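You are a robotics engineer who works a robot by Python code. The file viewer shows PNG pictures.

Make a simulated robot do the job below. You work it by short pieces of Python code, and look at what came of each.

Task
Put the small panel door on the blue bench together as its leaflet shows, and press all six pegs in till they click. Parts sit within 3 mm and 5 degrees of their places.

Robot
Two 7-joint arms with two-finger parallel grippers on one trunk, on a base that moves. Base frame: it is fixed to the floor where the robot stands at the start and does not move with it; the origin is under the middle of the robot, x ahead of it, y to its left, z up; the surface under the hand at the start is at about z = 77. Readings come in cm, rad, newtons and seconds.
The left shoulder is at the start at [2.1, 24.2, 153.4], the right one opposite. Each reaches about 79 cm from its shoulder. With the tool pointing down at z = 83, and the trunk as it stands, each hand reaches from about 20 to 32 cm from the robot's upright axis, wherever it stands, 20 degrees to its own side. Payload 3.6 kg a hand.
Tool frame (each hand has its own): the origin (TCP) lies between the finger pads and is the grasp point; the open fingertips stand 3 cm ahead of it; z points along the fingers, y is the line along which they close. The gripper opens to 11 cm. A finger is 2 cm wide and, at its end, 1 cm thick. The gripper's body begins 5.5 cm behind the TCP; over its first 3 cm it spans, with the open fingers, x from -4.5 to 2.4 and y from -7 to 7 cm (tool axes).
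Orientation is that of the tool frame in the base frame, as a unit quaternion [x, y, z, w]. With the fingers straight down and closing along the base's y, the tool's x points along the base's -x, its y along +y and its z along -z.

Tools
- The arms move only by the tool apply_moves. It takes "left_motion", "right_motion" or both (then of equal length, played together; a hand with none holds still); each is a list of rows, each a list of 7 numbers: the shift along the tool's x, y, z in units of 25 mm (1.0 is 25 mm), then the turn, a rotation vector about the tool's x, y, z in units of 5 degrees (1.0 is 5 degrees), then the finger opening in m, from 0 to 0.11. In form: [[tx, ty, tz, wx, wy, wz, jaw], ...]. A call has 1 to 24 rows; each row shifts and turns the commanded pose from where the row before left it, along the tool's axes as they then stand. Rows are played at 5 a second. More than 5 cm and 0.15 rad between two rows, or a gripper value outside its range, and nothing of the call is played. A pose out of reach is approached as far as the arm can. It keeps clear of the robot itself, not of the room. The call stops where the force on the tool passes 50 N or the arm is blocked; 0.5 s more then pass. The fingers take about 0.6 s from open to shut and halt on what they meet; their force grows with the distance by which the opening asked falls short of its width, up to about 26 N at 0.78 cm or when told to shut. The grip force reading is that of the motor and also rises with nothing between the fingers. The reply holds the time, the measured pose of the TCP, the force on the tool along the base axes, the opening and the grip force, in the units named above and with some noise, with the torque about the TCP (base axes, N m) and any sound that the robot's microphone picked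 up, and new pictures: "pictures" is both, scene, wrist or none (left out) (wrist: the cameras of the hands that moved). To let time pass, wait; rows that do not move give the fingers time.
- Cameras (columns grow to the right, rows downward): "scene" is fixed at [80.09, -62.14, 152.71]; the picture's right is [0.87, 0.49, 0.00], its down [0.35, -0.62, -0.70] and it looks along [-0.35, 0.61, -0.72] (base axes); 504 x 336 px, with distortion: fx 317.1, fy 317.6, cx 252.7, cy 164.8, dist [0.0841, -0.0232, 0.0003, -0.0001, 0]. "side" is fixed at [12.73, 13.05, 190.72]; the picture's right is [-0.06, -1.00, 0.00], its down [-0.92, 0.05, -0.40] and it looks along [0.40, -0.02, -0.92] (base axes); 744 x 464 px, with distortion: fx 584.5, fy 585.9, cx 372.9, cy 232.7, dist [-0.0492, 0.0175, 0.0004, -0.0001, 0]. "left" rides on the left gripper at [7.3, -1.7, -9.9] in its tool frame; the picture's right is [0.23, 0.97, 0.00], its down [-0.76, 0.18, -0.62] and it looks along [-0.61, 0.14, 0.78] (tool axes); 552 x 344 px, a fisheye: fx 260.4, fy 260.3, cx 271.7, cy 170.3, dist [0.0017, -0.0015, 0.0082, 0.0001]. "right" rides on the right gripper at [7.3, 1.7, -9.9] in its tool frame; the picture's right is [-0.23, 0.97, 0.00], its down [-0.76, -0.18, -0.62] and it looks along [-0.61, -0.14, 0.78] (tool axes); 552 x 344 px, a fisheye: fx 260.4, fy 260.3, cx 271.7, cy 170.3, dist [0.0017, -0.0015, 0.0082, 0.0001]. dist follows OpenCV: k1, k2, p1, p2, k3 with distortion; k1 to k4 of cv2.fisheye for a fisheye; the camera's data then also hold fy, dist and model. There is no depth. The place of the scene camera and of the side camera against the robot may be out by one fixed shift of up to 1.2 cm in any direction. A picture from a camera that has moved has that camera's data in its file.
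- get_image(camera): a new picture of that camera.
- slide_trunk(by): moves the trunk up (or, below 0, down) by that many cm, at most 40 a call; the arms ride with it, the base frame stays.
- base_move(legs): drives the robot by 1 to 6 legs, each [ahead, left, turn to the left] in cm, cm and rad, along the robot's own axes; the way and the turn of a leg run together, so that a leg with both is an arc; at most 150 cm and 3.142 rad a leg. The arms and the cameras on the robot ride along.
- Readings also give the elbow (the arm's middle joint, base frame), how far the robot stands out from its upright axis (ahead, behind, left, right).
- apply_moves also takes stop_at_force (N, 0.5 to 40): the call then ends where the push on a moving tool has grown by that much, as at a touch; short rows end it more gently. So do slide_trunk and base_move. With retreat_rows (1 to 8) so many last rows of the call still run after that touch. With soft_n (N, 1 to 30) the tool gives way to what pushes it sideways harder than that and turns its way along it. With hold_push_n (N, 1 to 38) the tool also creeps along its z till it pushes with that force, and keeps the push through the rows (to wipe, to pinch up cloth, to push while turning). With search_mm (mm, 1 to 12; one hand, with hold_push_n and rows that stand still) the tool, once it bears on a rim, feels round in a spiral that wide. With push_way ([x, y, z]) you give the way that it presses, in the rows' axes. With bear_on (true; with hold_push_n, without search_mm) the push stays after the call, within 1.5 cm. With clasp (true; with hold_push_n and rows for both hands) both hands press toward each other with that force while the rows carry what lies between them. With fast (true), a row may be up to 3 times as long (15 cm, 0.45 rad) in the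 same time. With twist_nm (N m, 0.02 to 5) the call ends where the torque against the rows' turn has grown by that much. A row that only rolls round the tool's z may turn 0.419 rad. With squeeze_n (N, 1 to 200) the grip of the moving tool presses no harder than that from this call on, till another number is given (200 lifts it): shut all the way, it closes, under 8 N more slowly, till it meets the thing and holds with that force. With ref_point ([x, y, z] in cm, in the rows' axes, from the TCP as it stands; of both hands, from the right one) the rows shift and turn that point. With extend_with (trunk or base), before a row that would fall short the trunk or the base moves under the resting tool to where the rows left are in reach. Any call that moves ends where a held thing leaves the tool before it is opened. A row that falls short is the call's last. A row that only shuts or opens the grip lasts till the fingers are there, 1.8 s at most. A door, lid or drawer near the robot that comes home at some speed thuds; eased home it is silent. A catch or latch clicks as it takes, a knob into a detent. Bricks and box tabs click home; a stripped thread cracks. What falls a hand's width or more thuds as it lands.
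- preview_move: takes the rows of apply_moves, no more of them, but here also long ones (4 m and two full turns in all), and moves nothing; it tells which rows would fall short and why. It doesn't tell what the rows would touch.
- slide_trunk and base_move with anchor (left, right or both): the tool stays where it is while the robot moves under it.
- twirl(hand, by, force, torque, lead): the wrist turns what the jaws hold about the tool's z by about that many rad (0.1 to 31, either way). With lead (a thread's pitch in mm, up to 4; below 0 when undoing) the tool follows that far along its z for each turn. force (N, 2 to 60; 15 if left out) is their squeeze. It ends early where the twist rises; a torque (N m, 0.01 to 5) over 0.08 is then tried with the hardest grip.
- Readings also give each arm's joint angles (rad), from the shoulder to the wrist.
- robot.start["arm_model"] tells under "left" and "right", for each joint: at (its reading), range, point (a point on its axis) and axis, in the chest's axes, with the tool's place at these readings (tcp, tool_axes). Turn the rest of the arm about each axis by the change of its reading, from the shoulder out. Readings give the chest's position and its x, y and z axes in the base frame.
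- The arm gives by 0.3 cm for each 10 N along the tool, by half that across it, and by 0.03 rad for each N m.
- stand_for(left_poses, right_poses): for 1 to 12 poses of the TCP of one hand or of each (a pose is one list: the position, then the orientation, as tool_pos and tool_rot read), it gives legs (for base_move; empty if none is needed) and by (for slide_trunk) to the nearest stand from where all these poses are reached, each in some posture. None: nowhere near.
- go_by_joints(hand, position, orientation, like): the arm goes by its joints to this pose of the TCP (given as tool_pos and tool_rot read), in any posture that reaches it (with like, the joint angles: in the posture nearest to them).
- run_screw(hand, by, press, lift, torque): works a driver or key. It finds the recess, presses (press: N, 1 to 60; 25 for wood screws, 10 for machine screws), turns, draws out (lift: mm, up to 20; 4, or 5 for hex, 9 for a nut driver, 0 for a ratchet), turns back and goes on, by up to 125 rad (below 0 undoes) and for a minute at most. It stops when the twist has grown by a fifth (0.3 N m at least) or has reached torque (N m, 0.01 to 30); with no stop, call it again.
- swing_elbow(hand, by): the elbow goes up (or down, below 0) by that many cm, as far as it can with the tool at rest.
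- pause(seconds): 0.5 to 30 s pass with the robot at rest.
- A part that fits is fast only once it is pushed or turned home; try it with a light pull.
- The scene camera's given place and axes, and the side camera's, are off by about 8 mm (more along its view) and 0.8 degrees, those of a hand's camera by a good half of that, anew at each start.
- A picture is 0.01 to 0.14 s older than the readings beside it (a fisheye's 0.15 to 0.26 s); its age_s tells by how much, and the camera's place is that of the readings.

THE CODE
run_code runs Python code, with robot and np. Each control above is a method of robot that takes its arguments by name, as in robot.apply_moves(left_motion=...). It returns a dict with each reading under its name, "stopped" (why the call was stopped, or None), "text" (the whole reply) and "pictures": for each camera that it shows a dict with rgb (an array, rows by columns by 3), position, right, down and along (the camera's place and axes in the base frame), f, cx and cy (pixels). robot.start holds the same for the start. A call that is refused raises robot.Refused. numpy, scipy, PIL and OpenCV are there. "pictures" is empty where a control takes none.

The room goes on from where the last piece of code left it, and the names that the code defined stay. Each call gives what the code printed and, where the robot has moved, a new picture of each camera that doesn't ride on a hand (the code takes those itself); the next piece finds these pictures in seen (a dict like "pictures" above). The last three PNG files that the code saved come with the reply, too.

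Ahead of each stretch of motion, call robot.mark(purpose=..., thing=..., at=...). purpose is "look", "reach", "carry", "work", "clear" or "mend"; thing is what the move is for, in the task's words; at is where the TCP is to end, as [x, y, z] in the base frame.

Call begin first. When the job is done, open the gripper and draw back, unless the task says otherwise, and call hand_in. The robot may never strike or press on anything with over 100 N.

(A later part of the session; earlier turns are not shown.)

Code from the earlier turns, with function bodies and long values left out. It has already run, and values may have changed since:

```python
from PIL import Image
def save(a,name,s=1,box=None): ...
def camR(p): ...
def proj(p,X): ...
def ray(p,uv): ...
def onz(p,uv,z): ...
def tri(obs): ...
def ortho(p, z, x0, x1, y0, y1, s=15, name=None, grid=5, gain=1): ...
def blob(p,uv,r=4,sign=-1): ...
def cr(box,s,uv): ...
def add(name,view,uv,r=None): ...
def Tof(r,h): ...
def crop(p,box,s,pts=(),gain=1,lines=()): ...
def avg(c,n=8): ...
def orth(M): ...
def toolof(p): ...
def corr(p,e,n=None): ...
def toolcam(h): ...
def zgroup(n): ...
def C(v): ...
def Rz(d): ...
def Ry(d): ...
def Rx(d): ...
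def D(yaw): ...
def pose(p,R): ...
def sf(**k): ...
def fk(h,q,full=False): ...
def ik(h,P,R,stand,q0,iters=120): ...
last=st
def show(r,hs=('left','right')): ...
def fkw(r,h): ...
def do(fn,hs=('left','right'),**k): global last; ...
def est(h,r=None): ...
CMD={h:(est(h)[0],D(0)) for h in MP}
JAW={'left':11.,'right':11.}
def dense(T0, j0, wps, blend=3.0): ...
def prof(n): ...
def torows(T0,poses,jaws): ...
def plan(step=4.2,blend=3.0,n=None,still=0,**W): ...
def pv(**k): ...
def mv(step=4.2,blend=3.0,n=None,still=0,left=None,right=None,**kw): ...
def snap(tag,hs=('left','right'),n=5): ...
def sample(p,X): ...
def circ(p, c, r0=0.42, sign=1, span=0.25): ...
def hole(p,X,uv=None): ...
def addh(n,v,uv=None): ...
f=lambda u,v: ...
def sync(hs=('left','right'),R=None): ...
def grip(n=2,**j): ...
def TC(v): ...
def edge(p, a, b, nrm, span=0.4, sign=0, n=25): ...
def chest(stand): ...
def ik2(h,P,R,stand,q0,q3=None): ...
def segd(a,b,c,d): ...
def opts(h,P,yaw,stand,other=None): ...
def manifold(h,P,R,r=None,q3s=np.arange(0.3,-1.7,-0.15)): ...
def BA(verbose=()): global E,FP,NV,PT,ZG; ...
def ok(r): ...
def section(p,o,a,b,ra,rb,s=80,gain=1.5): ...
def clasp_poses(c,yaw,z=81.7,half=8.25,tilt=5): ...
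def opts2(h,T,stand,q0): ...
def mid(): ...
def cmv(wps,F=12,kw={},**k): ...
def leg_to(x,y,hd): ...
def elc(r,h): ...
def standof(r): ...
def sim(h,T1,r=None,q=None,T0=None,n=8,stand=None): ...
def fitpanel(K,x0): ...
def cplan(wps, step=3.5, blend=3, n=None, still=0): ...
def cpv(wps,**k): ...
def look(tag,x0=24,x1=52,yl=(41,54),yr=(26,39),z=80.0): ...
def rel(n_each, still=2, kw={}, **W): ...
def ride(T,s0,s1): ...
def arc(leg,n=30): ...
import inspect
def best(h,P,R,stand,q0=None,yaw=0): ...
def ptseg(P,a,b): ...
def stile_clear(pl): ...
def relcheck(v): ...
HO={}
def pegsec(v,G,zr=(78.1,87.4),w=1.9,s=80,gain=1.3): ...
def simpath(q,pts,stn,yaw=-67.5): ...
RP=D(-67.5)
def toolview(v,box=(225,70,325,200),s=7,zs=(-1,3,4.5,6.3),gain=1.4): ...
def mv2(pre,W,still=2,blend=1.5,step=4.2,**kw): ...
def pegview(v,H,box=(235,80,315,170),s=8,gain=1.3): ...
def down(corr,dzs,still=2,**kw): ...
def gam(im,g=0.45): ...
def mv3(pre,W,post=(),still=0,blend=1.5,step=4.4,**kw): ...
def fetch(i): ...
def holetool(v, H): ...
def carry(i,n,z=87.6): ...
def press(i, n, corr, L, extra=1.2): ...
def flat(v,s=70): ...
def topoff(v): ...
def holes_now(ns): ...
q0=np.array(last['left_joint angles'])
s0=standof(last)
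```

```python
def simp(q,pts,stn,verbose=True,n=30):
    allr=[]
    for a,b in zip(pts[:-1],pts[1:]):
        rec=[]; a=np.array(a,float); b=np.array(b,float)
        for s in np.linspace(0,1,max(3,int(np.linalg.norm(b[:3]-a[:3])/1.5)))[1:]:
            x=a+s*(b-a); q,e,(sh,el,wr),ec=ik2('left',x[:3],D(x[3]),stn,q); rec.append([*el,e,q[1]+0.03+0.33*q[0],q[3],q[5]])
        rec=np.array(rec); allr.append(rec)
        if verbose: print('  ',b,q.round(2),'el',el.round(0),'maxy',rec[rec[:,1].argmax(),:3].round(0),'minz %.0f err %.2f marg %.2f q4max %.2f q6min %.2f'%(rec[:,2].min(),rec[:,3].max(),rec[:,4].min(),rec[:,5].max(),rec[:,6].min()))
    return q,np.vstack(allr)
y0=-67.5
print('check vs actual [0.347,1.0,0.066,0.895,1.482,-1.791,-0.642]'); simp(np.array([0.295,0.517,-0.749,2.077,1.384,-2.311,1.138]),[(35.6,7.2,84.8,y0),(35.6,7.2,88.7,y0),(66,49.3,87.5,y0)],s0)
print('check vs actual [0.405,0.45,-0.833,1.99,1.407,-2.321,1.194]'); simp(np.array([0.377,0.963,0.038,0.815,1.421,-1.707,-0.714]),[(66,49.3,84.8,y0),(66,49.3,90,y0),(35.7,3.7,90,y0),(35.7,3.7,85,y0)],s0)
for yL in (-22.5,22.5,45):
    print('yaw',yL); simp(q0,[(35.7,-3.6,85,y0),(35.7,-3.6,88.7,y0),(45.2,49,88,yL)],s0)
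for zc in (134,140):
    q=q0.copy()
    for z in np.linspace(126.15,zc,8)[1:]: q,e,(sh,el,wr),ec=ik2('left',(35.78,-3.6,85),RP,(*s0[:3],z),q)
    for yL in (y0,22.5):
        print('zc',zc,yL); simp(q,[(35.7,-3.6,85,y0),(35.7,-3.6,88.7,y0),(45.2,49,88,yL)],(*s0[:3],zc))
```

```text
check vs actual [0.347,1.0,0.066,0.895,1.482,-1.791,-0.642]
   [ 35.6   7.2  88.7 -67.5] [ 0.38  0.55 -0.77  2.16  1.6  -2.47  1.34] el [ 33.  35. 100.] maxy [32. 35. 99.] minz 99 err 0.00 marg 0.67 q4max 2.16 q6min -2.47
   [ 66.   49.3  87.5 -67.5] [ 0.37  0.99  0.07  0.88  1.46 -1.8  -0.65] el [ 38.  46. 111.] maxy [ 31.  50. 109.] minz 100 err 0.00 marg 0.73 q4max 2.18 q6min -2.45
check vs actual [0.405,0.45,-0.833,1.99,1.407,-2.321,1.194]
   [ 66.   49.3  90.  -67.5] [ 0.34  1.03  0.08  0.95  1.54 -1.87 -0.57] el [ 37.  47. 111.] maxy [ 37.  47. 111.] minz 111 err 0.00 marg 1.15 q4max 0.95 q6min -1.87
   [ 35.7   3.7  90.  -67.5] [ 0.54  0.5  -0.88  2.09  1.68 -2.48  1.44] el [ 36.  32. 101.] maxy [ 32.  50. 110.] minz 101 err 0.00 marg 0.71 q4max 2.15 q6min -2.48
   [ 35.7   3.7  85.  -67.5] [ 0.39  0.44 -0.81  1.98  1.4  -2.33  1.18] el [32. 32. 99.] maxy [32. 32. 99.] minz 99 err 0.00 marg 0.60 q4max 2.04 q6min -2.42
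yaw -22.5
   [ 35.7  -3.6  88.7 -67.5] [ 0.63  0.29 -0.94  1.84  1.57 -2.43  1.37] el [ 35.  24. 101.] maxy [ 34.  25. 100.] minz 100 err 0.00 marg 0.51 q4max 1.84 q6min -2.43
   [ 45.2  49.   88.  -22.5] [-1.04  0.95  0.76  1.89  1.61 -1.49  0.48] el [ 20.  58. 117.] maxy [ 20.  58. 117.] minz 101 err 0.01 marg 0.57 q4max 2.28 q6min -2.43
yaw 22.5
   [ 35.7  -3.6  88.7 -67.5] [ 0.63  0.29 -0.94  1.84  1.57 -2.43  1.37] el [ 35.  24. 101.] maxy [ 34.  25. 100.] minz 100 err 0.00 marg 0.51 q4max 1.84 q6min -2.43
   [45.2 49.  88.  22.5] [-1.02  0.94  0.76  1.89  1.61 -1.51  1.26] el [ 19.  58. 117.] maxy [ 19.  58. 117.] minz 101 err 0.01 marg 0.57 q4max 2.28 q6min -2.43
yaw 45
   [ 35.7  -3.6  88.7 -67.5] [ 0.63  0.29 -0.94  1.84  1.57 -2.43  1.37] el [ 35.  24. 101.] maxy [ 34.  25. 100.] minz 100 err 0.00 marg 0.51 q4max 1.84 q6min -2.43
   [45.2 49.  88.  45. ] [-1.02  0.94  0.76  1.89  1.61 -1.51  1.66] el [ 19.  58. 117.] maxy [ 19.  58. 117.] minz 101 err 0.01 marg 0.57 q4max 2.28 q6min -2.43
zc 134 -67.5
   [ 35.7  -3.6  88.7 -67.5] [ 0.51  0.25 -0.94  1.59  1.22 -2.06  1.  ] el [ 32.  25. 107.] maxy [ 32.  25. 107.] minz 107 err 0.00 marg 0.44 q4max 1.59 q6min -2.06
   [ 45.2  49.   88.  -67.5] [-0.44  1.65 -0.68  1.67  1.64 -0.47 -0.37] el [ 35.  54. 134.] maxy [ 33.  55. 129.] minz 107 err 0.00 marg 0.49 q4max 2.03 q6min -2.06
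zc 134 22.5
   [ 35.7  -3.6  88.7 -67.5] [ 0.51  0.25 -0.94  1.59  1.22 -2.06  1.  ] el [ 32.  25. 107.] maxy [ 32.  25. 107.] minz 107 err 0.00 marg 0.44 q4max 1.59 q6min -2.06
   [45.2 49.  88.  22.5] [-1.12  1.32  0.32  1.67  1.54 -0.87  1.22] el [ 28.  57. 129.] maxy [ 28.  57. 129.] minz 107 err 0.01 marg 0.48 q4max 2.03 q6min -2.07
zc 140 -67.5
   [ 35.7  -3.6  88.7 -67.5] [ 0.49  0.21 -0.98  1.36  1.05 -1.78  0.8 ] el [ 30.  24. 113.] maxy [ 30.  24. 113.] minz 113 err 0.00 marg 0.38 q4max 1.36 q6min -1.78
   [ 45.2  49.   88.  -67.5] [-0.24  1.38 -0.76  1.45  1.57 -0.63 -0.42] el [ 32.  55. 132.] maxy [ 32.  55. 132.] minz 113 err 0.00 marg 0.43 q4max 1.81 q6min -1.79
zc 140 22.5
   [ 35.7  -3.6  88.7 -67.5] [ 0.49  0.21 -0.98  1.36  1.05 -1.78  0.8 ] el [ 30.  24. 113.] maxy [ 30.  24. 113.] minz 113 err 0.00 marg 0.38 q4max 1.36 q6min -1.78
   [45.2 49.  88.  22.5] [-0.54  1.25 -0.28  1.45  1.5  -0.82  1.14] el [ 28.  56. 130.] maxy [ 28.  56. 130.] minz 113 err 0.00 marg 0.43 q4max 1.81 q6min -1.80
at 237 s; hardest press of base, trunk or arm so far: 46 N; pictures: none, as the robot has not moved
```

```python
seq=[(35.7,-3.6,85),(35.7,-3.6,88.5),(45.2,49,88),(45.2,49,84.5),(45.2,49,90),(35.7,-7.2,90),(35.7,-7.2,85),(35.7,-7.2,88.5),(45.4,31.2,88),(45.4,31.2,90),(35.7,-10.7,90),(35.7,-10.7,85),(35.7,-10.7,88.5),(45.7,13.5,88),(45.7,13.5,90)]
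seq=[(*p,y0) for p in seq]
for q3 in (-0.76,-0.73,-0.70,-0.66,-0.6):
    q,e,(sh,el,wr),ec=ik2('left',(35.86,-3.63,85),RP,s0,q0,q3)
    _,rec=simp(q,seq,s0,verbose=(q3==-0.73))
    print('q3',q3,'elbow',el.round(2),'maxy',rec[rec[:,1].argmax(),:3].round(0),'minz %.0f err %.2f marg %.2f q4max %.2f q6min %.2f'%(rec[:,2].min(),rec[:,3].max(),rec[:,4].min(),rec[:,5].max(),rec[:,6].min()))
print(ik2('left',(35.86,-3.63,85),RP,s0,q0,q0[2])[2][1].round(2))
```

```text
q3 -0.76 elbow [29.82 23.97 97.7 ] maxy [ 17.  53. 107.] minz 98 err 0.00 marg 0.28 q4max 2.31 q6min -2.66
   [ 35.7  -3.6  88.5 -67.5] [ 0.46  0.14 -0.71  1.83  1.51 -2.69  1.34] el [30. 23. 98.] maxy [29. 23. 97.] minz 97 err 0.01 marg 0.31 q4max 1.83 q6min -2.69
   [ 45.2  49.   88.  -67.5] [-0.52  0.57  0.83  1.89  1.57 -2.15 -0.3 ] el [ 16.  51. 104.] maxy [ 16.  51. 104.] minz 97 err 0.00 marg 0.35 q4max 2.28 q6min -2.71
   [ 45.2  49.   84.5 -67.5] [-0.46  0.51  0.78  1.81  1.43 -2.07 -0.41] el [ 16.  49. 103.] maxy [ 16.  50. 103.] minz 103 err 0.00 marg 0.39 q4max 1.85 q6min -2.11
   [ 45.2  49.   90.  -67.5] [-0.55  0.6   0.86  1.93  1.65 -2.21 -0.23] el [ 17.  52. 105.] maxy [ 17.  52. 105.] minz 104 err 0.00 marg 0.42 q4max 1.93 q6min -2.21
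   [ 35.7  -7.2  90.  -67.5] [ 0.61  0.12 -0.82  1.73  1.57 -2.62  1.4 ] el [ 32.  20. 100.] maxy [ 17.  51. 105.] minz 99 err 0.00 marg 0.35 q4max 2.31 q6min -2.64
   [ 35.7  -7.2  85.  -67.5] [ 0.52  0.09 -0.79  1.62  1.26 -2.36  1.11] el [30. 21. 98.] maxy [30. 21. 98.] minz 98 err 0.00 marg 0.29 q4max 1.68 q6min -2.50
   [ 35.7  -7.2  88.5 -67.5] [ 0.54  0.07 -0.76  1.7   1.44 -2.59  1.29] el [30. 20. 99.] maxy [30. 20. 99.] minz 99 err 0.00 marg 0.28 q4max 1.70 q6min -2.59
   [ 45.4  31.2  88.  -67.5] [-0.31  0.71  0.27  2.13  1.55 -2.2   0.34] el [ 23.  49. 104.] maxy [ 23.  49. 104.] minz 98 err 0.00 marg 0.31 q4max 2.19 q6min -2.64
   [ 45.4  31.2  90.  -67.5] [-0.32  0.77  0.29  2.17  1.63 -2.23  0.42] el [ 24.  50. 105.] maxy [ 24.  50. 105.] minz 104 err 0.00 marg 0.66 q4max 2.17 q6min -2.23
   [ 35.7 -10.7  90.  -67.5] [ 0.67  0.03 -0.84  1.58  1.48 -2.53  1.32] el [ 32.  17. 101.] maxy [ 25.  50. 105.] minz 100 err 0.00 marg 0.28 q4max 2.22 q6min -2.60
   [ 35.7 -10.7  85.  -67.5] [ 0.61  0.02 -0.85  1.47  1.23 -2.27  1.08] el [ 31.  18. 100.] maxy [ 31.  18. 100.] minz 100 err 0.00 marg 0.26 q4max 1.53 q6min -2.40
   [ 35.7 -10.7  88.5 -67.5] [ 0.63  0.01 -0.81  1.55  1.38 -2.47  1.23] el [ 31.  17. 100.] maxy [ 31.  17. 100.] minz 100 err 0.00 marg 0.25 q4max 1.55 q6min -2.47
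   [ 45.7  13.5  88.  -67.5] [ 0.27  0.61 -0.39  2.    1.56 -2.38  0.86] el [ 32.  38. 101.] maxy [ 32.  38. 101.] minz 99 err 0.00 marg 0.28 q4max 2.00 q6min -2.54
   [ 45.7  13.5  90.  -67.5] [ 0.31  0.65 -0.41  2.04  1.67 -2.44  0.96] el [ 34.  39. 102.] maxy [ 34.  39. 102.] minz 101 err 0.00 marg 0.76 q4max 2.04 q6min -2.44
q3 -0.73 elbow [29.07 23.73 97.41] maxy [ 17.  52. 105.] minz 97 err 0.01 marg 0.25 q4max 2.31 q6min -2.71
q3 -0.7 elbow [28.31 23.46 97.14] maxy [ 17.  50. 103.] minz 97 err 0.01 marg 0.22 q4max 2.31 q6min -2.77
q3 -0.66 elbow [27.26 23.06 96.82] maxy [ 17.  47. 101.] minz 96 err 0.01 marg 0.19 q4max 2.31 q6min -2.84
q3 -0.6 elbow [25.65 22.37 96.43] maxy [ 17.  47. 101.] minz 96 err 0.01 marg 0.15 q4max 2.31 q6min -2.84
[33.75 24.92 99.7 ]
at 237 s; hardest press of base, trunk or arm so far: 46 N; pictures: none, as the robot has not moved
```

```python
r=do('swing_elbow',hs=('left',),hand='left',by=-2.5)
_,rec=simp(np.array(r['left_joint angles']),seq,standof(r),verbose=False)
print('maxy',rec[rec[:,1].argmax(),:3].round(0),'minz %.0f err %.2f marg %.2f q4max %.2f q6min %.2f'%(rec[:,2].min(),rec[:,3].max(),rec[:,4].min(),rec[:,5].max(),rec[:,6].min()))
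snap('p4a',('left',)); o,mx=topoff('leftp4a'); sync(('left',)); print(CMD['left'][0].round(2))
if ok(r) and rec[:,1].max()<52.2 and mx>0.7 and np.abs(o).max()<=7: carry(4,'nL',87.6)
```

```text
t 237.5 stopped: None | base [-0.27, 10.5, -0.57] chest z 126.08
  left [35.93 -3.58 84.88] fk [35.85 -3.47 84.98] ypr [-67.6   0.1  -0.5] F [0.2, 0.3, 0.1] T [0.04, -0.01, -0.03] open 2.68 0.2 q [0.414, 0.136, -0.707, 1.756, 1.285, -2.454, 1.112] elb [28.68, 23.59, 97.03]
   hardest press of base, trunk or arm so far : 46 N
   stops so far : 1
maxy [ 17.  50. 104.] minz 97 err 0.01 marg 0.23 q4max 2.31 q6min -2.75
leftp4a cam [35.89 -3.5  84.9 ] [-67.51   0.05  -0.4 ] read [35.93 -3.58 84.88] [-67.57   0.09  -0.48] fk [35.85 -3.47 84.98] [-67.63   0.06  -0.34]
top offset px [0 2] 0.97
[35.89 -3.52 84.92]
t 238.1 stopped: None | base [-0.27, 10.5, -0.57] chest z 126.08
  left [35.93 -3.59 84.9 ] fk [35.87 -3.42 85.  ] ypr [-67.7   0.1   0.1] F [0.3, -0.5, -0.2] T [0.02, 0.03, 0.01] open 0.95 26.3 q [0.414, 0.136, -0.71, 1.758, 1.283, -2.459, 1.119] elb [28.68, 23.59, 97.03]
   left_mean force : [0.28, 0.02, 0.26]
   right_mean force : [-0.44, 0.28, -0.08]
   left joints allow a turn about the tool's z of : [4.189, -1.222]
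   hardest press of base, trunk or arm so far : 46 N
   stops so far : 1
t 241.8 stopped: stopped in row 16 (left hand): the arm was blocked; the commanded pose is now the measured one | base [-0.26, 10.48, -0.572] chest z 126.12
  left [41.89 34.98 88.95] fk [42.   35.02 89.01] ypr [-68.1  -0.4  -0.3] F [0.1, -0.8, -0.1] T [0.04, -0.01, -0.04] open 0.95 26.6 q [-0.815, 1.047, 0.44, 2.243, 1.489, -1.651, 0.271] elb [23.77, 56.56, 114.71]
   left joints allow a turn about the tool's z of : [3.316, -2.618]
   the left forearm leant on something, up to 38 N : 
   hardest press of base, trunk or arm so far : 46 N
   stops so far : 2
   stopped in row 16 (left hand) : the arm was blocked; the commanded pose is now the measured one
Traceback (most recent call last):
  File "code111", line 5, in <module>
    if ok(r) and rec[:,1].max()<52.2 and mx>0.7 and np.abs(o).max()<=7: carry(4,'nL',87.6)
                                                                        ~~~~~^^^^^^^^^^^^^
  File "code102", line 14, in carry
    r=mv3([0.8,1.2,1.0,0.7],[((H[0]-1.2,H[1]-1.4,88.6),None,None),((H[0],H[1]+0.03,z),None,None)],still=2,step=4.2)
  File "code101", line 10, in mv3
    else: sync(('left',)); raise RuntimeError('stopped')
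                           ^^^^^^^^^^^^^^^^^^^^^^^^^^^^^
RuntimeError: stopped
at 242 s; hardest press of base, trunk or arm so far: 46 N; pictures: scene, side
```

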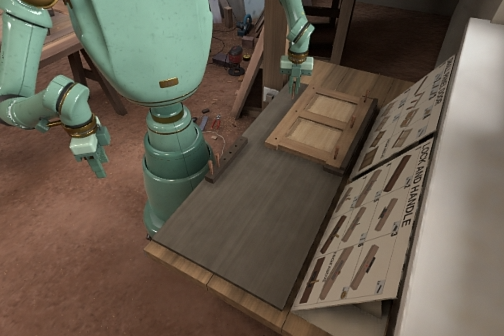

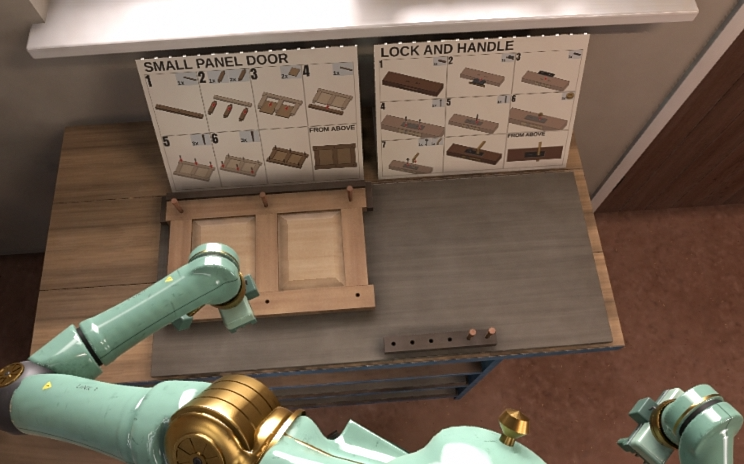

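```python
print(last['text'])
CMD['left']=(CMD['left'][0],est('left')[1]); JAW['left']=0
q1=np.array(last['left_joint angles']); s0=standof(last); T=est('left')
print(ik2('left',T[0],T[1],s0,q1)[2][1].round(2))
for s1 in [(-4,-2,-24)]:
    q=q1.copy()
    for s in [0.03,0.06,0.12,0.25,0.4,0.55,0.7,0.85,1]:
        stn=tuple(np.array(s0)+s*(np.array([*s1,126.15])-s0)); q,e,(sh,el,wr),ec=ik2('left',T[0],T[1],stn,q); print(np.round(stn,1),q.round(2),el.round(1),sh.round(1))
snap('m1',('left',)); Image.fromarray(np.hstack([toolview('leftp3b'),toolview('leftm1')])).save('a.png'); holes_now(['nM','nR'])
```

```text
time: 241.8
left_tool_pos: [41.89, 34.98, 88.95]
left_tool_rot: [0.56, 0.829, -0.004, 0.001]
left_contact_force: [0.1, -0.8, -0.1]
left_ft_torque: [0.04, -0.01, -0.04]
left_opening: 0.95
left_grasp_force: 26.6
left_joint angles: [-0.815, 1.047, 0.44, 2.243, 1.489, -1.651, 0.271]
left_elbow: [23.77, 56.56, 114.71]
right_tool_pos: [16.28, -30.78, 93.98]
right_tool_rot: [-0.361, 0.933, 0.0, 0.004]
right_contact_force: [0.2, 0.9, 0.2]
right_ft_torque: [0.0, 0.01, 0.01]
right_opening: 4.57
right_grasp_force: 0.0
right_joint angles: [0.339, 0.597, -0.356, 2.162, 2.58, 2.878, 1.203]
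right_elbow: [-10.28, -31.39, 100.96]
left joints allow a turn about the tool's z of: [3.316, -2.618]
the left forearm leant on something, up to 38 N
trunk travel left (down, up): [-37.4, 38.9]
robot x, y, heading: [-0.26, 10.48, -0.572]
stands out: [42.1, 30.9, 59.3, 48.3]
chest position: [2.57, 8.89, 126.12]
chest axes: [[0.8376, -0.5389, -0.0894], [0.5411, 0.841, 0.0002], [0.0751, -0.0486, 0.996]]
hardest press of base, trunk or arm so far: 46 N
stops so far: 2
stopped in row 16 (left hand): the arm was blocked; the commanded pose is now the measured one
[ 23.81  56.6  114.89]
[ -0.4  10.1 -32.5 126.1] [-0.82  1.05  0.44  2.23  1.49 -1.65  0.25] [ 23.5  56.3 114.9] [ 16.9  27.8 126. ]
[ -0.5   9.7 -32.2 126.1] [-0.81  1.05  0.45  2.22  1.5  -1.65  0.24] [ 23.2  56.1 114.9] [ 16.7  27.5 126. ]
[ -0.7   9.  -31.7 126.1] [-0.81  1.05  0.46  2.2   1.51 -1.65  0.21] [ 22.6  55.5 115. ] [ 16.3  26.9 126. ]
[ -1.2   7.4 -30.6 126.1] [-0.8   1.06  0.47  2.16  1.53 -1.64  0.15] [ 21.5  54.3 115. ] [ 15.5  25.6 126. ]
[ -1.8   5.5 -29.3 126.1] [-0.79  1.07  0.48  2.11  1.55 -1.63  0.08] [ 20.3  52.9 115.1] [ 14.5  24.1 126. ]
[ -2.3   3.6 -27.9 126.1] [-0.77  1.08  0.49  2.06  1.58 -1.63  0.01] [ 19.2  51.5 115.2] [ 13.5  22.6 126. ]
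[ -2.9   1.7 -26.6 126.1] [-0.74  1.1   0.48  2.    1.6  -1.62 -0.05] [ 18.2  50.  115.4] [ 12.5  21.1 126. ]
[ -3.4  -0.1 -25.3 126.1] [-0.71  1.12  0.47  1.94  1.62 -1.61 -0.12] [ 17.4  48.5 115.5] [ 11.5  19.6 126. ]
[ -4.   -2.  -24.  126.2] [-0.67  1.15  0.44  1.88  1.64 -1.59 -0.18] [ 16.7  47.  115.8] [ 10.4  18.  126. ]
leftm1 cam [41.93 34.99 88.91] [-67.99  -0.25  -0.3 ] read [41.89 34.98 88.95] [-68.08  -0.35  -0.32] fk [42.   35.02 89.01] [-67.89  -0.34  -0.3 ]
nM [-0.06  0.01]; nR [-0.02  0.01];
at 242 s; hardest press of base, trunk or arm so far: 46 N; pictures: a.png
```

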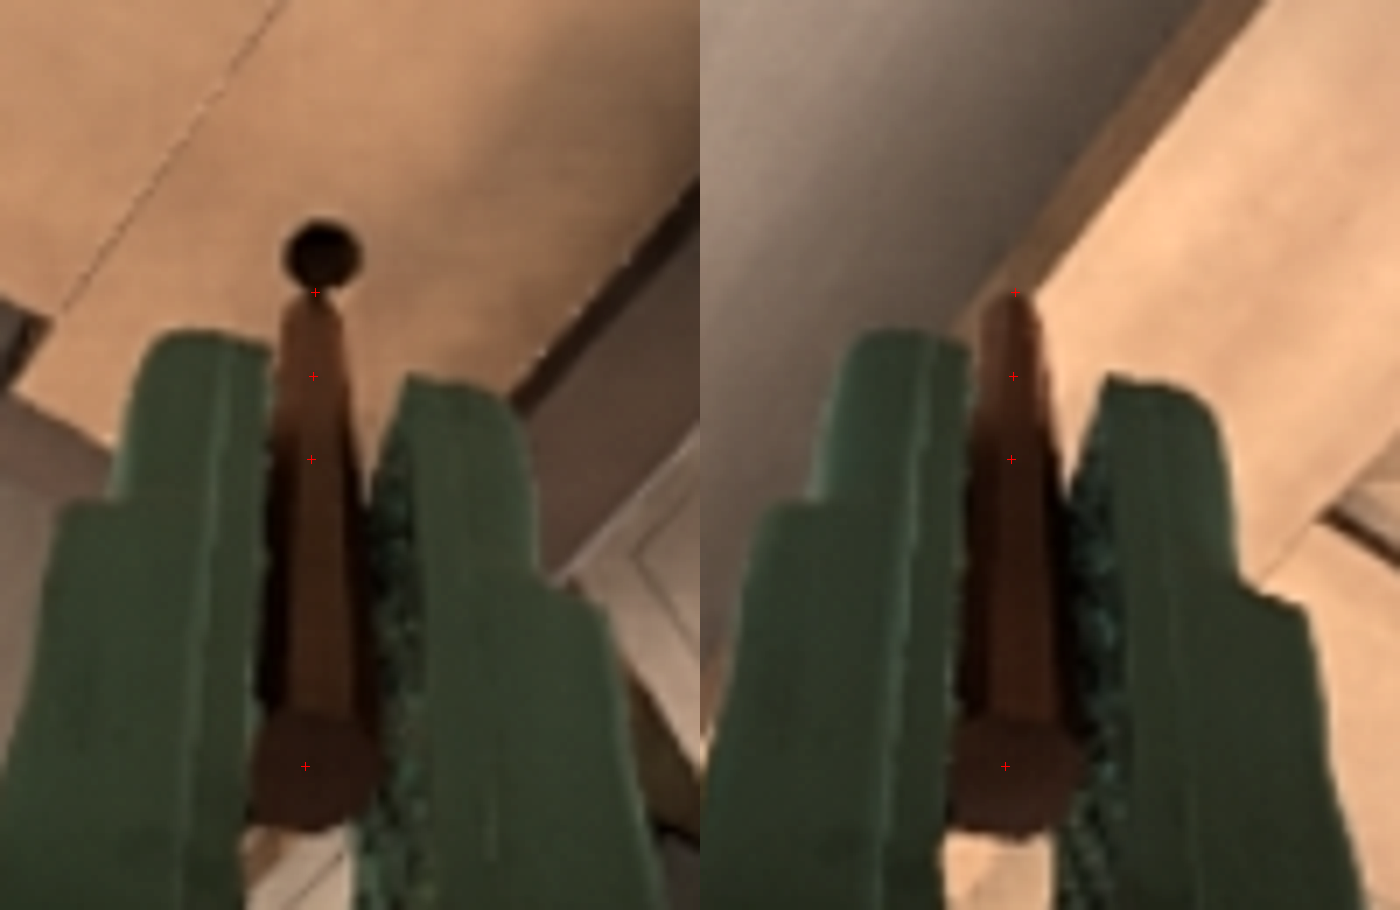

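```python
robot.mark(purpose='mend',thing='fourth peg',at=[*map(float,CMD['left'][0])])
r=do('base_move',legs=[leg_to(-4,-2,-24)],anchor='left'); sync()
if ok(r):
    r=do('swing_elbow',hs=('left',),hand='left',by=-13); sync(('left',),R=None)
    seq=[(*CMD['left'][0],y0)]+seq[2:]
    _,rec=simp(np.array(r['left_joint angles']),seq,standof(r))
```

```text
t 245.0 stopped: None | base [-4.03, -2.23, -0.423] chest z 126.0
  left [42.07 34.63 88.94] fk [42.02 34.91 88.84] ypr [-68.1  -0.1   0.1] F [0.4, 0.0, -0.2] T [0.03, 0.0, 0.01] open 0.95 26.2 q [-0.688, 1.152, 0.45, 1.899, 1.632, -1.587, -0.168] elb [17.11, 46.94, 115.85]
  right [ 18.48 -40.13  94.01] fk [ 18.52 -39.99  93.98] ypr [50.9 -0.5 -0.2] F [0.1, 0.1, 0.8] T [0.01, 0.0, 0.03] open 4.57 0.0 q [0.339, 0.597, -0.356, 2.162, 2.58, 2.878, 1.203] elb [-7.6, -45.12, 101.05]
   hardest press of base, trunk or arm so far : 46 N
   stops so far : 2
t 246.3 stopped: None | base [-4.03, -2.21, -0.423] chest z 126.04
  left [42.06 34.63 88.96] fk [42.05 34.88 88.89] ypr [-68.2  -0.3   0. ] F [0.3, -0.6, 0.5] T [-0.01, -0.03, -0.03] open 0.95 26.0 q [-0.257, 0.656, 0.555, 1.897, 1.602, -2.299, -0.134] elb [13.97, 38.95, 102.84]
   hardest press of base, trunk or arm so far : 46 N
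   stops so far : 2
   [ 45.2  49.   88.  -67.5] [-0.12  0.77  0.75  1.36  1.44 -2.14 -0.7 ] el [ 18.  40. 105.] maxy [ 18.  40. 105.] minz 103 err 0.00 marg 0.61 q4max 1.83 q6min -2.29
   [ 45.2  49.   84.5 -67.5] [-0.09  0.73  0.71  1.27  1.33 -2.   -0.81] el [ 18.  39. 104.] maxy [ 18.  39. 104.] minz 104 err 0.00 marg 0.73 q4max 1.32 q6min -2.07
   [ 45.2  49.   90.  -67.5] [-0.13  0.78  0.77  1.4   1.51 -2.22 -0.63] el [ 18.  40. 105.] maxy [ 18.  40. 105.] minz 105 err 0.00 marg 0.75 q4max 1.40 q6min -2.22
   [ 35.7  -7.2  90.  -67.5] [ 0.53  0.31 -0.74  1.92  1.68 -2.65  1.24] el [27. 19. 99.] maxy [ 17.  40. 105.] minz 99 err 0.00 marg 0.52 q4max 2.16 q6min -2.65
   [ 35.7  -7.2  85.  -67.5] [ 0.39  0.23 -0.65  1.81  1.32 -2.44  0.91] el [23. 18. 97.] maxy [25. 18. 98.] minz 97 err 0.00 marg 0.39 q4max 1.87 q6min -2.58
   [ 35.7  -7.2  88.5 -67.5] [ 0.43  0.23 -0.64  1.89  1.56 -2.68  1.14] el [24. 18. 98.] maxy [23. 18. 97.] minz 97 err 0.00 marg 0.39 q4max 1.89 q6min -2.68
   [ 45.4  31.2  88.  -67.5] [-0.09  0.67  0.39  1.8   1.55 -2.29 -0.07] el [ 17.  37. 102.] maxy [ 17.  37. 102.] minz 98 err 0.00 marg 0.44 q4max 2.07 q6min -2.68
   [ 45.4  31.2  90.  -67.5] [-0.1   0.72  0.4   1.84  1.64 -2.35  0.01] el [ 18.  38. 103.] maxy [ 18.  38. 103.] minz 103 err 0.00 marg 0.69 q4max 1.84 q6min -2.35
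   [ 35.7 -10.7  90.  -67.5] [ 0.58  0.22 -0.77  1.81  1.63 -2.64  1.23] el [ 27.  15. 100.] maxy [ 18.  38. 103.] minz 100 err 0.00 marg 0.44 q4max 2.09 q6min -2.64
   [ 35.7 -10.7  85.  -67.5] [ 0.46  0.16 -0.71  1.71  1.29 -2.4   0.92] el [24. 15. 98.] maxy [24. 15. 98.] minz 98 err 0.00 marg 0.35 q4max 1.76 q6min -2.54
   [ 35.7 -10.7  88.5 -67.5] [ 0.5   0.15 -0.69  1.79  1.5  -2.64  1.12] el [25. 14. 98.] maxy [24. 15. 98.] minz 98 err 0.00 marg 0.34 q4max 1.79 q6min -2.64
   [ 45.7  13.5  88.  -67.5] [ 0.22  0.59 -0.13  1.88  1.55 -2.41  0.45] el [ 23.  31. 100.] maxy [ 23.  31. 100.] minz 98 err 0.00 marg 0.38 q4max 1.93 q6min -2.64
   [ 45.7  13.5  90.  -67.5] [ 0.25  0.64 -0.15  1.92  1.66 -2.47  0.55] el [ 24.  32. 101.] maxy [ 24.  32. 101.] minz 101 err 0.00 marg 0.72 q4max 1.92 q6min -2.47
at 246 s; hardest press of base, trunk or arm so far: 46 N; pictures: scene, side
```

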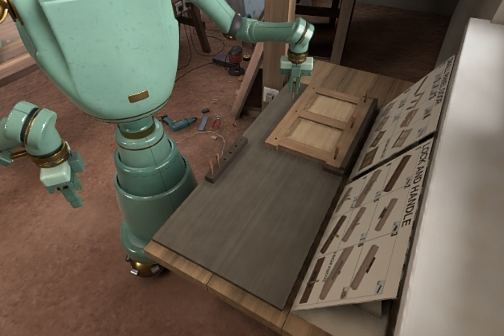

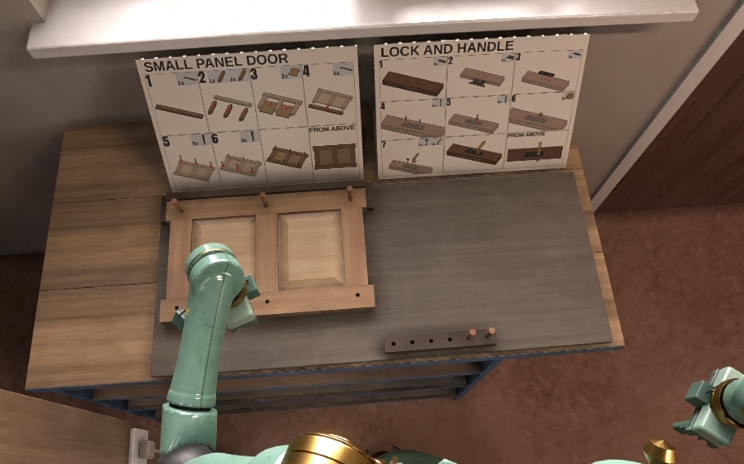

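```python
H=HO['nL']
robot.mark(purpose='carry',thing='fourth peg',at=[float(H[0]),float(H[1]),85.0])
r=mv3([],[((H[0]-0.4,H[1]-1.6,88.5),RP,None),((H[0],H[1]+0.15,87.5),RP,None)],still=2,step=3.5)
snap('p4b',('left',)); holetool('leftp4b',H)
Image.fromarray(pegview('leftp4b',H)).save('a.png')
Image.fromarray(ortho(C('leftp4b'),80.72,41,51,45,54,70,None,grid=1,gain=1.3)).save('b.png')
```

```text
t 248.0 stopped: None | base [-4.03, -2.22, -0.423] chest z 126.03
  left [45.22 49.09 87.44] fk [45.09 49.24 87.44] ypr [-67.7   0.2   0.4] F [-0.2, 0.8, 0.1] T [-0.01, 0.02, 0.0] open 0.95 25.9 q [-0.133, 0.749, 0.75, 1.374, 1.424, -2.121, -0.712] elb [17.69, 39.86, 104.71]
   left_mean force : [0.3, 0.45, -0.6]
   right_mean force : [0.17, 0.11, 0.38]
   left joints allow a turn about the tool's z of : [2.269, -5.236]
   hardest press of base, trunk or arm so far : 46 N
   stops so far : 2
    cmd [45.19 49.16 87.5 ]
leftp4b cam [45.17 49.25 87.54] [-67.67  -0.02   0.39] read [45.22 49.09 87.44] [-67.73   0.16   0.44] fk [45.09 49.24 87.44] [-67.75   0.15   0.28]
hole [45.14 49.22 80.72] r 0.40 rms 0.007 in tool [ 0.05 -0.04  6.72]
at 248 s; hardest press of base, trunk or arm so far: 46 N; pictures: scene, side, a.png, b.png
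```

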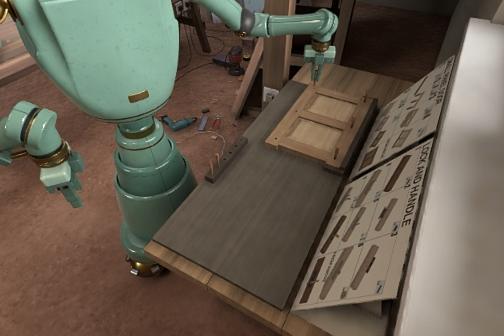

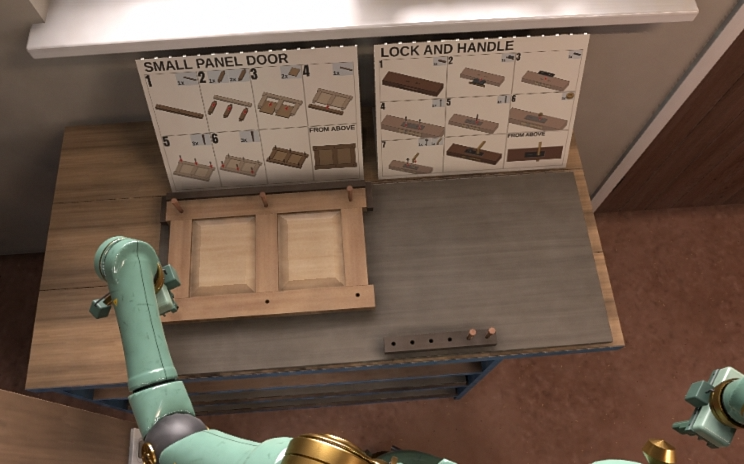

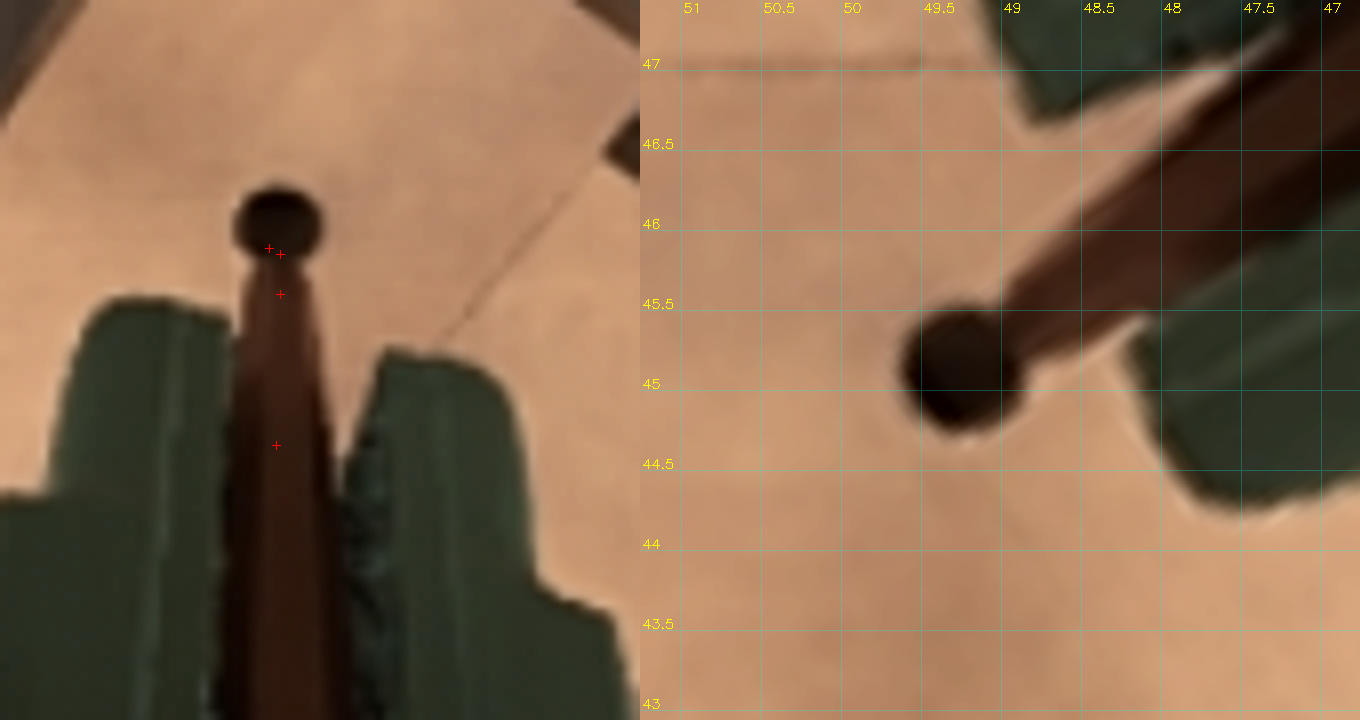

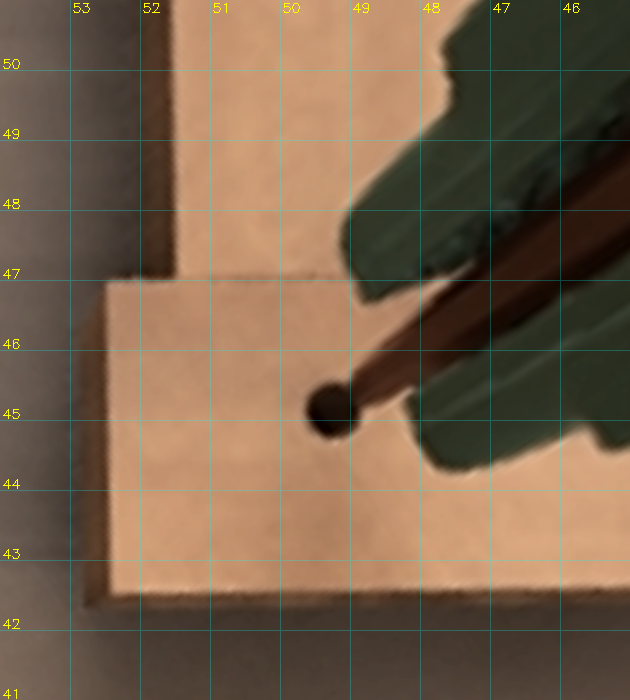

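```python
exec(inspect.getsource(press).replace('z+0.28-','z+0.2-'))
print(press(4,'nL',(-0.03,0.06),5.97))
```

```text
t 249.3 stopped: None | base [-4.03, -2.21, -0.423] chest z 126.03
  left [45.16 49.12 86.3 ] fk [45.07 49.26 86.2 ] ypr [-67.8   0.2   0.4] F [-0.3, 2.0, -0.1] T [0.04, 0.02, -0.04] open 0.95 25.7 q [-0.124, 0.738, 0.735, 1.344, 1.384, -2.072, -0.752] elb [17.64, 39.38, 104.4]
   left joints allow a turn about the tool's z of : [2.269, -5.236]
   hardest press of base, trunk or arm so far : 46 N
   stops so far : 2
depth 0.44
t 251.6 stopped: None | base [-4.03, -2.22, -0.423] chest z 126.19
  left [45.28 49.08 84.78] fk [45.19 49.14 84.76] ypr [-67.7   0.1   0.5] F [-1.8, -2.3, 16.9] T [-0.07, 0.13, 0.0] open 1.03 26.1 q [-0.105, 0.731, 0.709, 1.286, 1.332, -1.995, -0.812] elb [18.01, 39.1, 104.02]
   left joints allow a turn about the tool's z of : [2.094, -5.236]
   heard : snap
   hardest press of base, trunk or arm so far : 46 N
   stops so far : 2
leftp4c cam [45.25 49.21 84.68] [-67.67   0.12   0.51] read [45.28 49.08 84.78] [-67.67   0.06   0.51] fk [45.19 49.14 84.76] [-67.65   0.05   0.41]
t 252.6 stopped: None | base [-4.03, -2.21, -0.423] chest z 126.08
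  left [45.15 49.02 84.86] fk [45.1  49.02 84.79] ypr [-67.7   0.1   0.3] F [0.3, -0.4, -4.2] T [0.03, 0.01, 0.01] open 0.97 25.7 q [-0.117, 0.728, 0.714, 1.311, 1.346, -2.011, -0.792] elb [17.78, 39.08, 104.05]
   left_mean force : [0.52, 0.05, -4.3]
   right_mean force : [-0.2, 0.14, 0.47]
   left joints allow a turn about the tool's z of : [2.269, -5.236]
   hardest press of base, trunk or arm so far : 46 N
   stops so far : 2
leftp4d cam [45.12 49.22 84.84] [-67.68  -0.01   0.31] read [45.15 49.02 84.86] [-67.67   0.1    0.35] fk [45.1  49.02 84.79] [-67.67  -0.03   0.3 ]
snap
at 253 s; hardest press of base, trunk or arm so far: 46 N; pictures: scene, side, b.png
```

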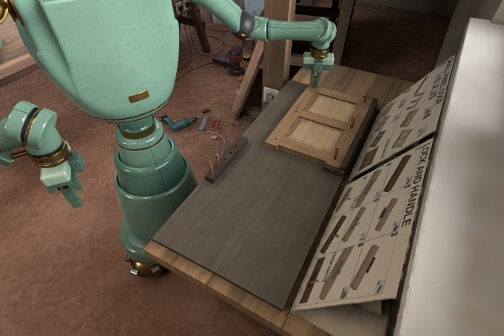

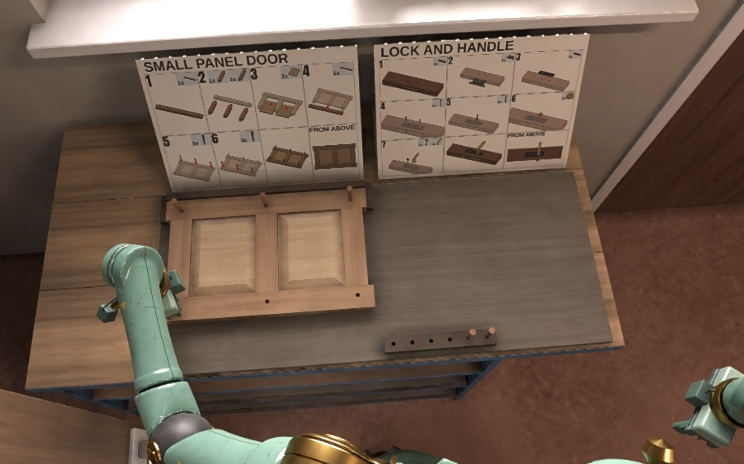

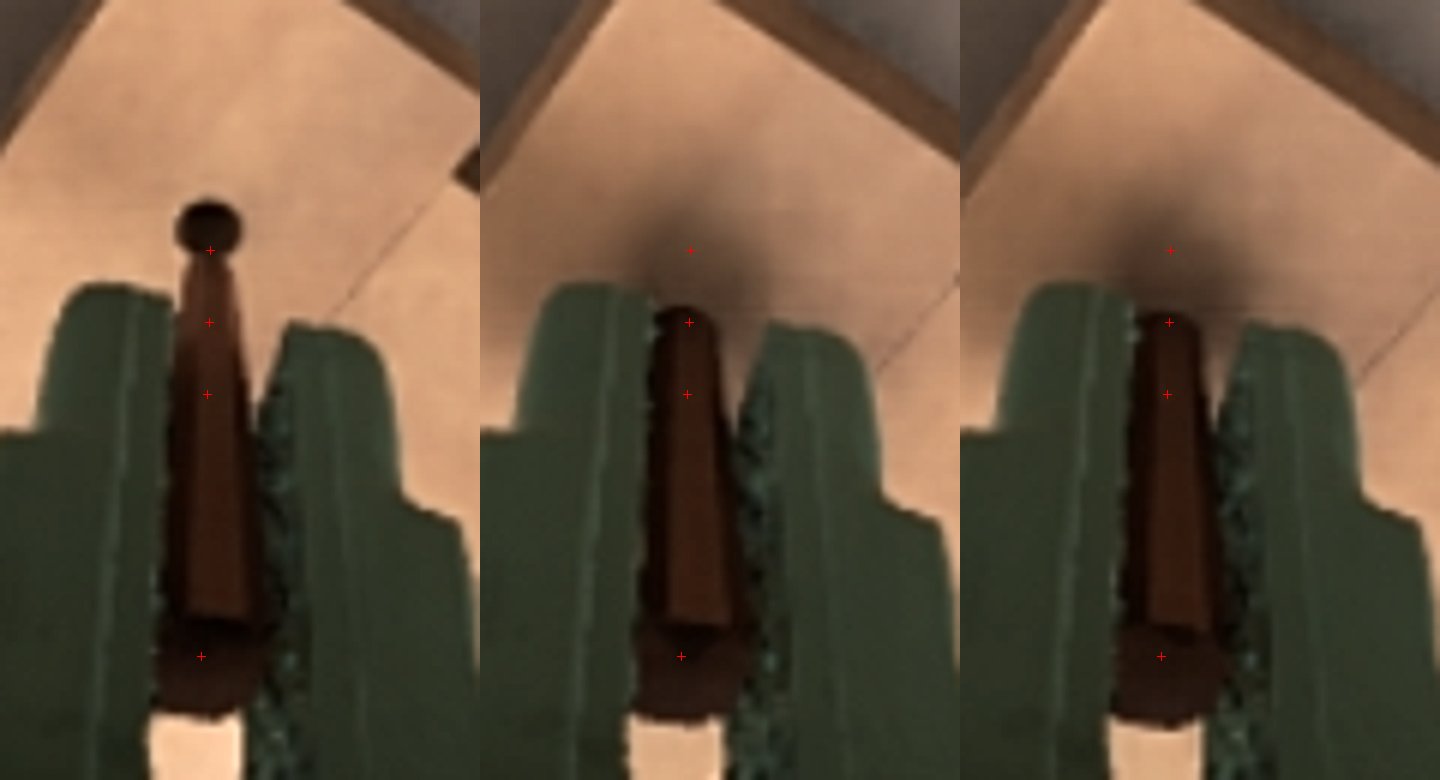

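```python
fetch(5); o,mx=topoff('leftp5a'); holes_now(['nM','nR'])
Image.fromarray(toolview('leftp5a')).save('c.png')
HO['nM']=HO['nM']+[-0.04,0.12,0]
if mx>0.7 and np.abs(o).max()<=7: carry(5,'nM',87.55)
```

```text
t 253.6 stopped: None | base [-4.03, -2.22, -0.423] chest z 126.09
  left [45.24 49.   84.86] fk [45.17 49.07 84.95] ypr [-67.8   0.    0.4] F [-0.8, 0.5, -0.3] T [-0.03, -0.03, 0.02] open 2.67 0.2 q [-0.115, 0.73, 0.714, 1.311, 1.344, -2.011, -0.792] elb [17.78, 39.08, 104.05]
   left_mean force : [0.03, 0.04, -0.67]
   right_mean force : [-0.11, -0.12, -0.25]
   left joints allow a turn about the tool's z of : [2.269, -5.236]
   hardest press of base, trunk or arm so far : 46 N
   stops so far : 2
t 258.5 stopped: None | base [-4.03, -2.22, -0.423] chest z 126.07
  left [35.82 -7.38 84.85] fk [35.76 -7.44 84.88] ypr [-67.8   0.1   0.1] F [-0.5, 0.3, -0.3] T [-0.01, 0.02, 0.03] open 2.67 0.1 q [0.511, 0.337, -0.833, 1.799, 1.388, -2.297, 0.972] elb [27.06, 19.8, 99.46]
   left joints allow a turn about the tool's z of : [4.014, -2.269]
   hardest press of base, trunk or arm so far : 46 N
   stops so far : 2
    cmd [35.76 -7.17 85.  ]
leftp5a cam [35.86 -7.26 84.97] [-67.71   0.01   0.15] read [35.82 -7.38 84.85] [-67.82   0.06   0.1 ] fk [35.76 -7.44 84.88] [-67.75   0.12   0.02]
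top offset px [4 0] 0.88
nM [-0.05 -0.03]; nR [-0.02 -0.01]; 
t 259.6 stopped: None | base [-4.03, -2.21, -0.423] chest z 126.07
  left [35.85 -7.29 84.95] fk [35.79 -7.35 84.88] ypr [-67.6   0.1   0.2] F [1.4, 1.2, 1.3] T [0.06, -0.04, 0.01] open 0.98 26.3 q [0.51, 0.339, -0.833, 1.801, 1.386, -2.297, 0.972] elb [26.98, 20.04, 99.35]
   left_mean force : [0.77, -0.03, 0.35]
   right_mean force : [-0.06, -0.12, 0.02]
   left joints allow a turn about the tool's z of : [4.014, -2.269]
   hardest press of base, trunk or arm so far : 46 N
   stops so far : 2
t 263.3 stopped: None | base [-4.03, -2.21, -0.423] chest z 126.07
  left [45.62 31.11 87.64] fk [45.52 31.15 87.57] ypr [-67.7   0.    0. ] F [0.2, -0.7, 0.1] T [-0.02, -0.03, -0.03] open 1.0 26.2 q [-0.236, 1.005, 0.18, 1.801, 1.588, -1.841, -0.077] elb [19.22, 43.44, 109.63]
   left_mean force : [0.49, 0.25, -0.31]
   right_mean force : [-0.07, 0.04, -0.07]
   left joints allow a turn about the tool's z of : [2.793, -2.967]
   hardest press of base, trunk or arm so far : 46 N
   stops so far : 2
    cmd [45.42 31.39 87.55]
leftp5b cam [45.54 31.33 87.54] [-67.57   0.11   0.04] read [45.62 31.11 87.64] [-67.67   0.     0.  ] fk [45.52 31.15 87.57] [-67.65   0.03   0.02]
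hole [45.46 31.27 80.72] r 0.40 rms 0.006 in tool [ 0.16 -0.05  6.89]
at 263 s; hardest press of base, trunk or arm so far: 46 N; pictures: scene, side, c.png, a.png, b.png
```

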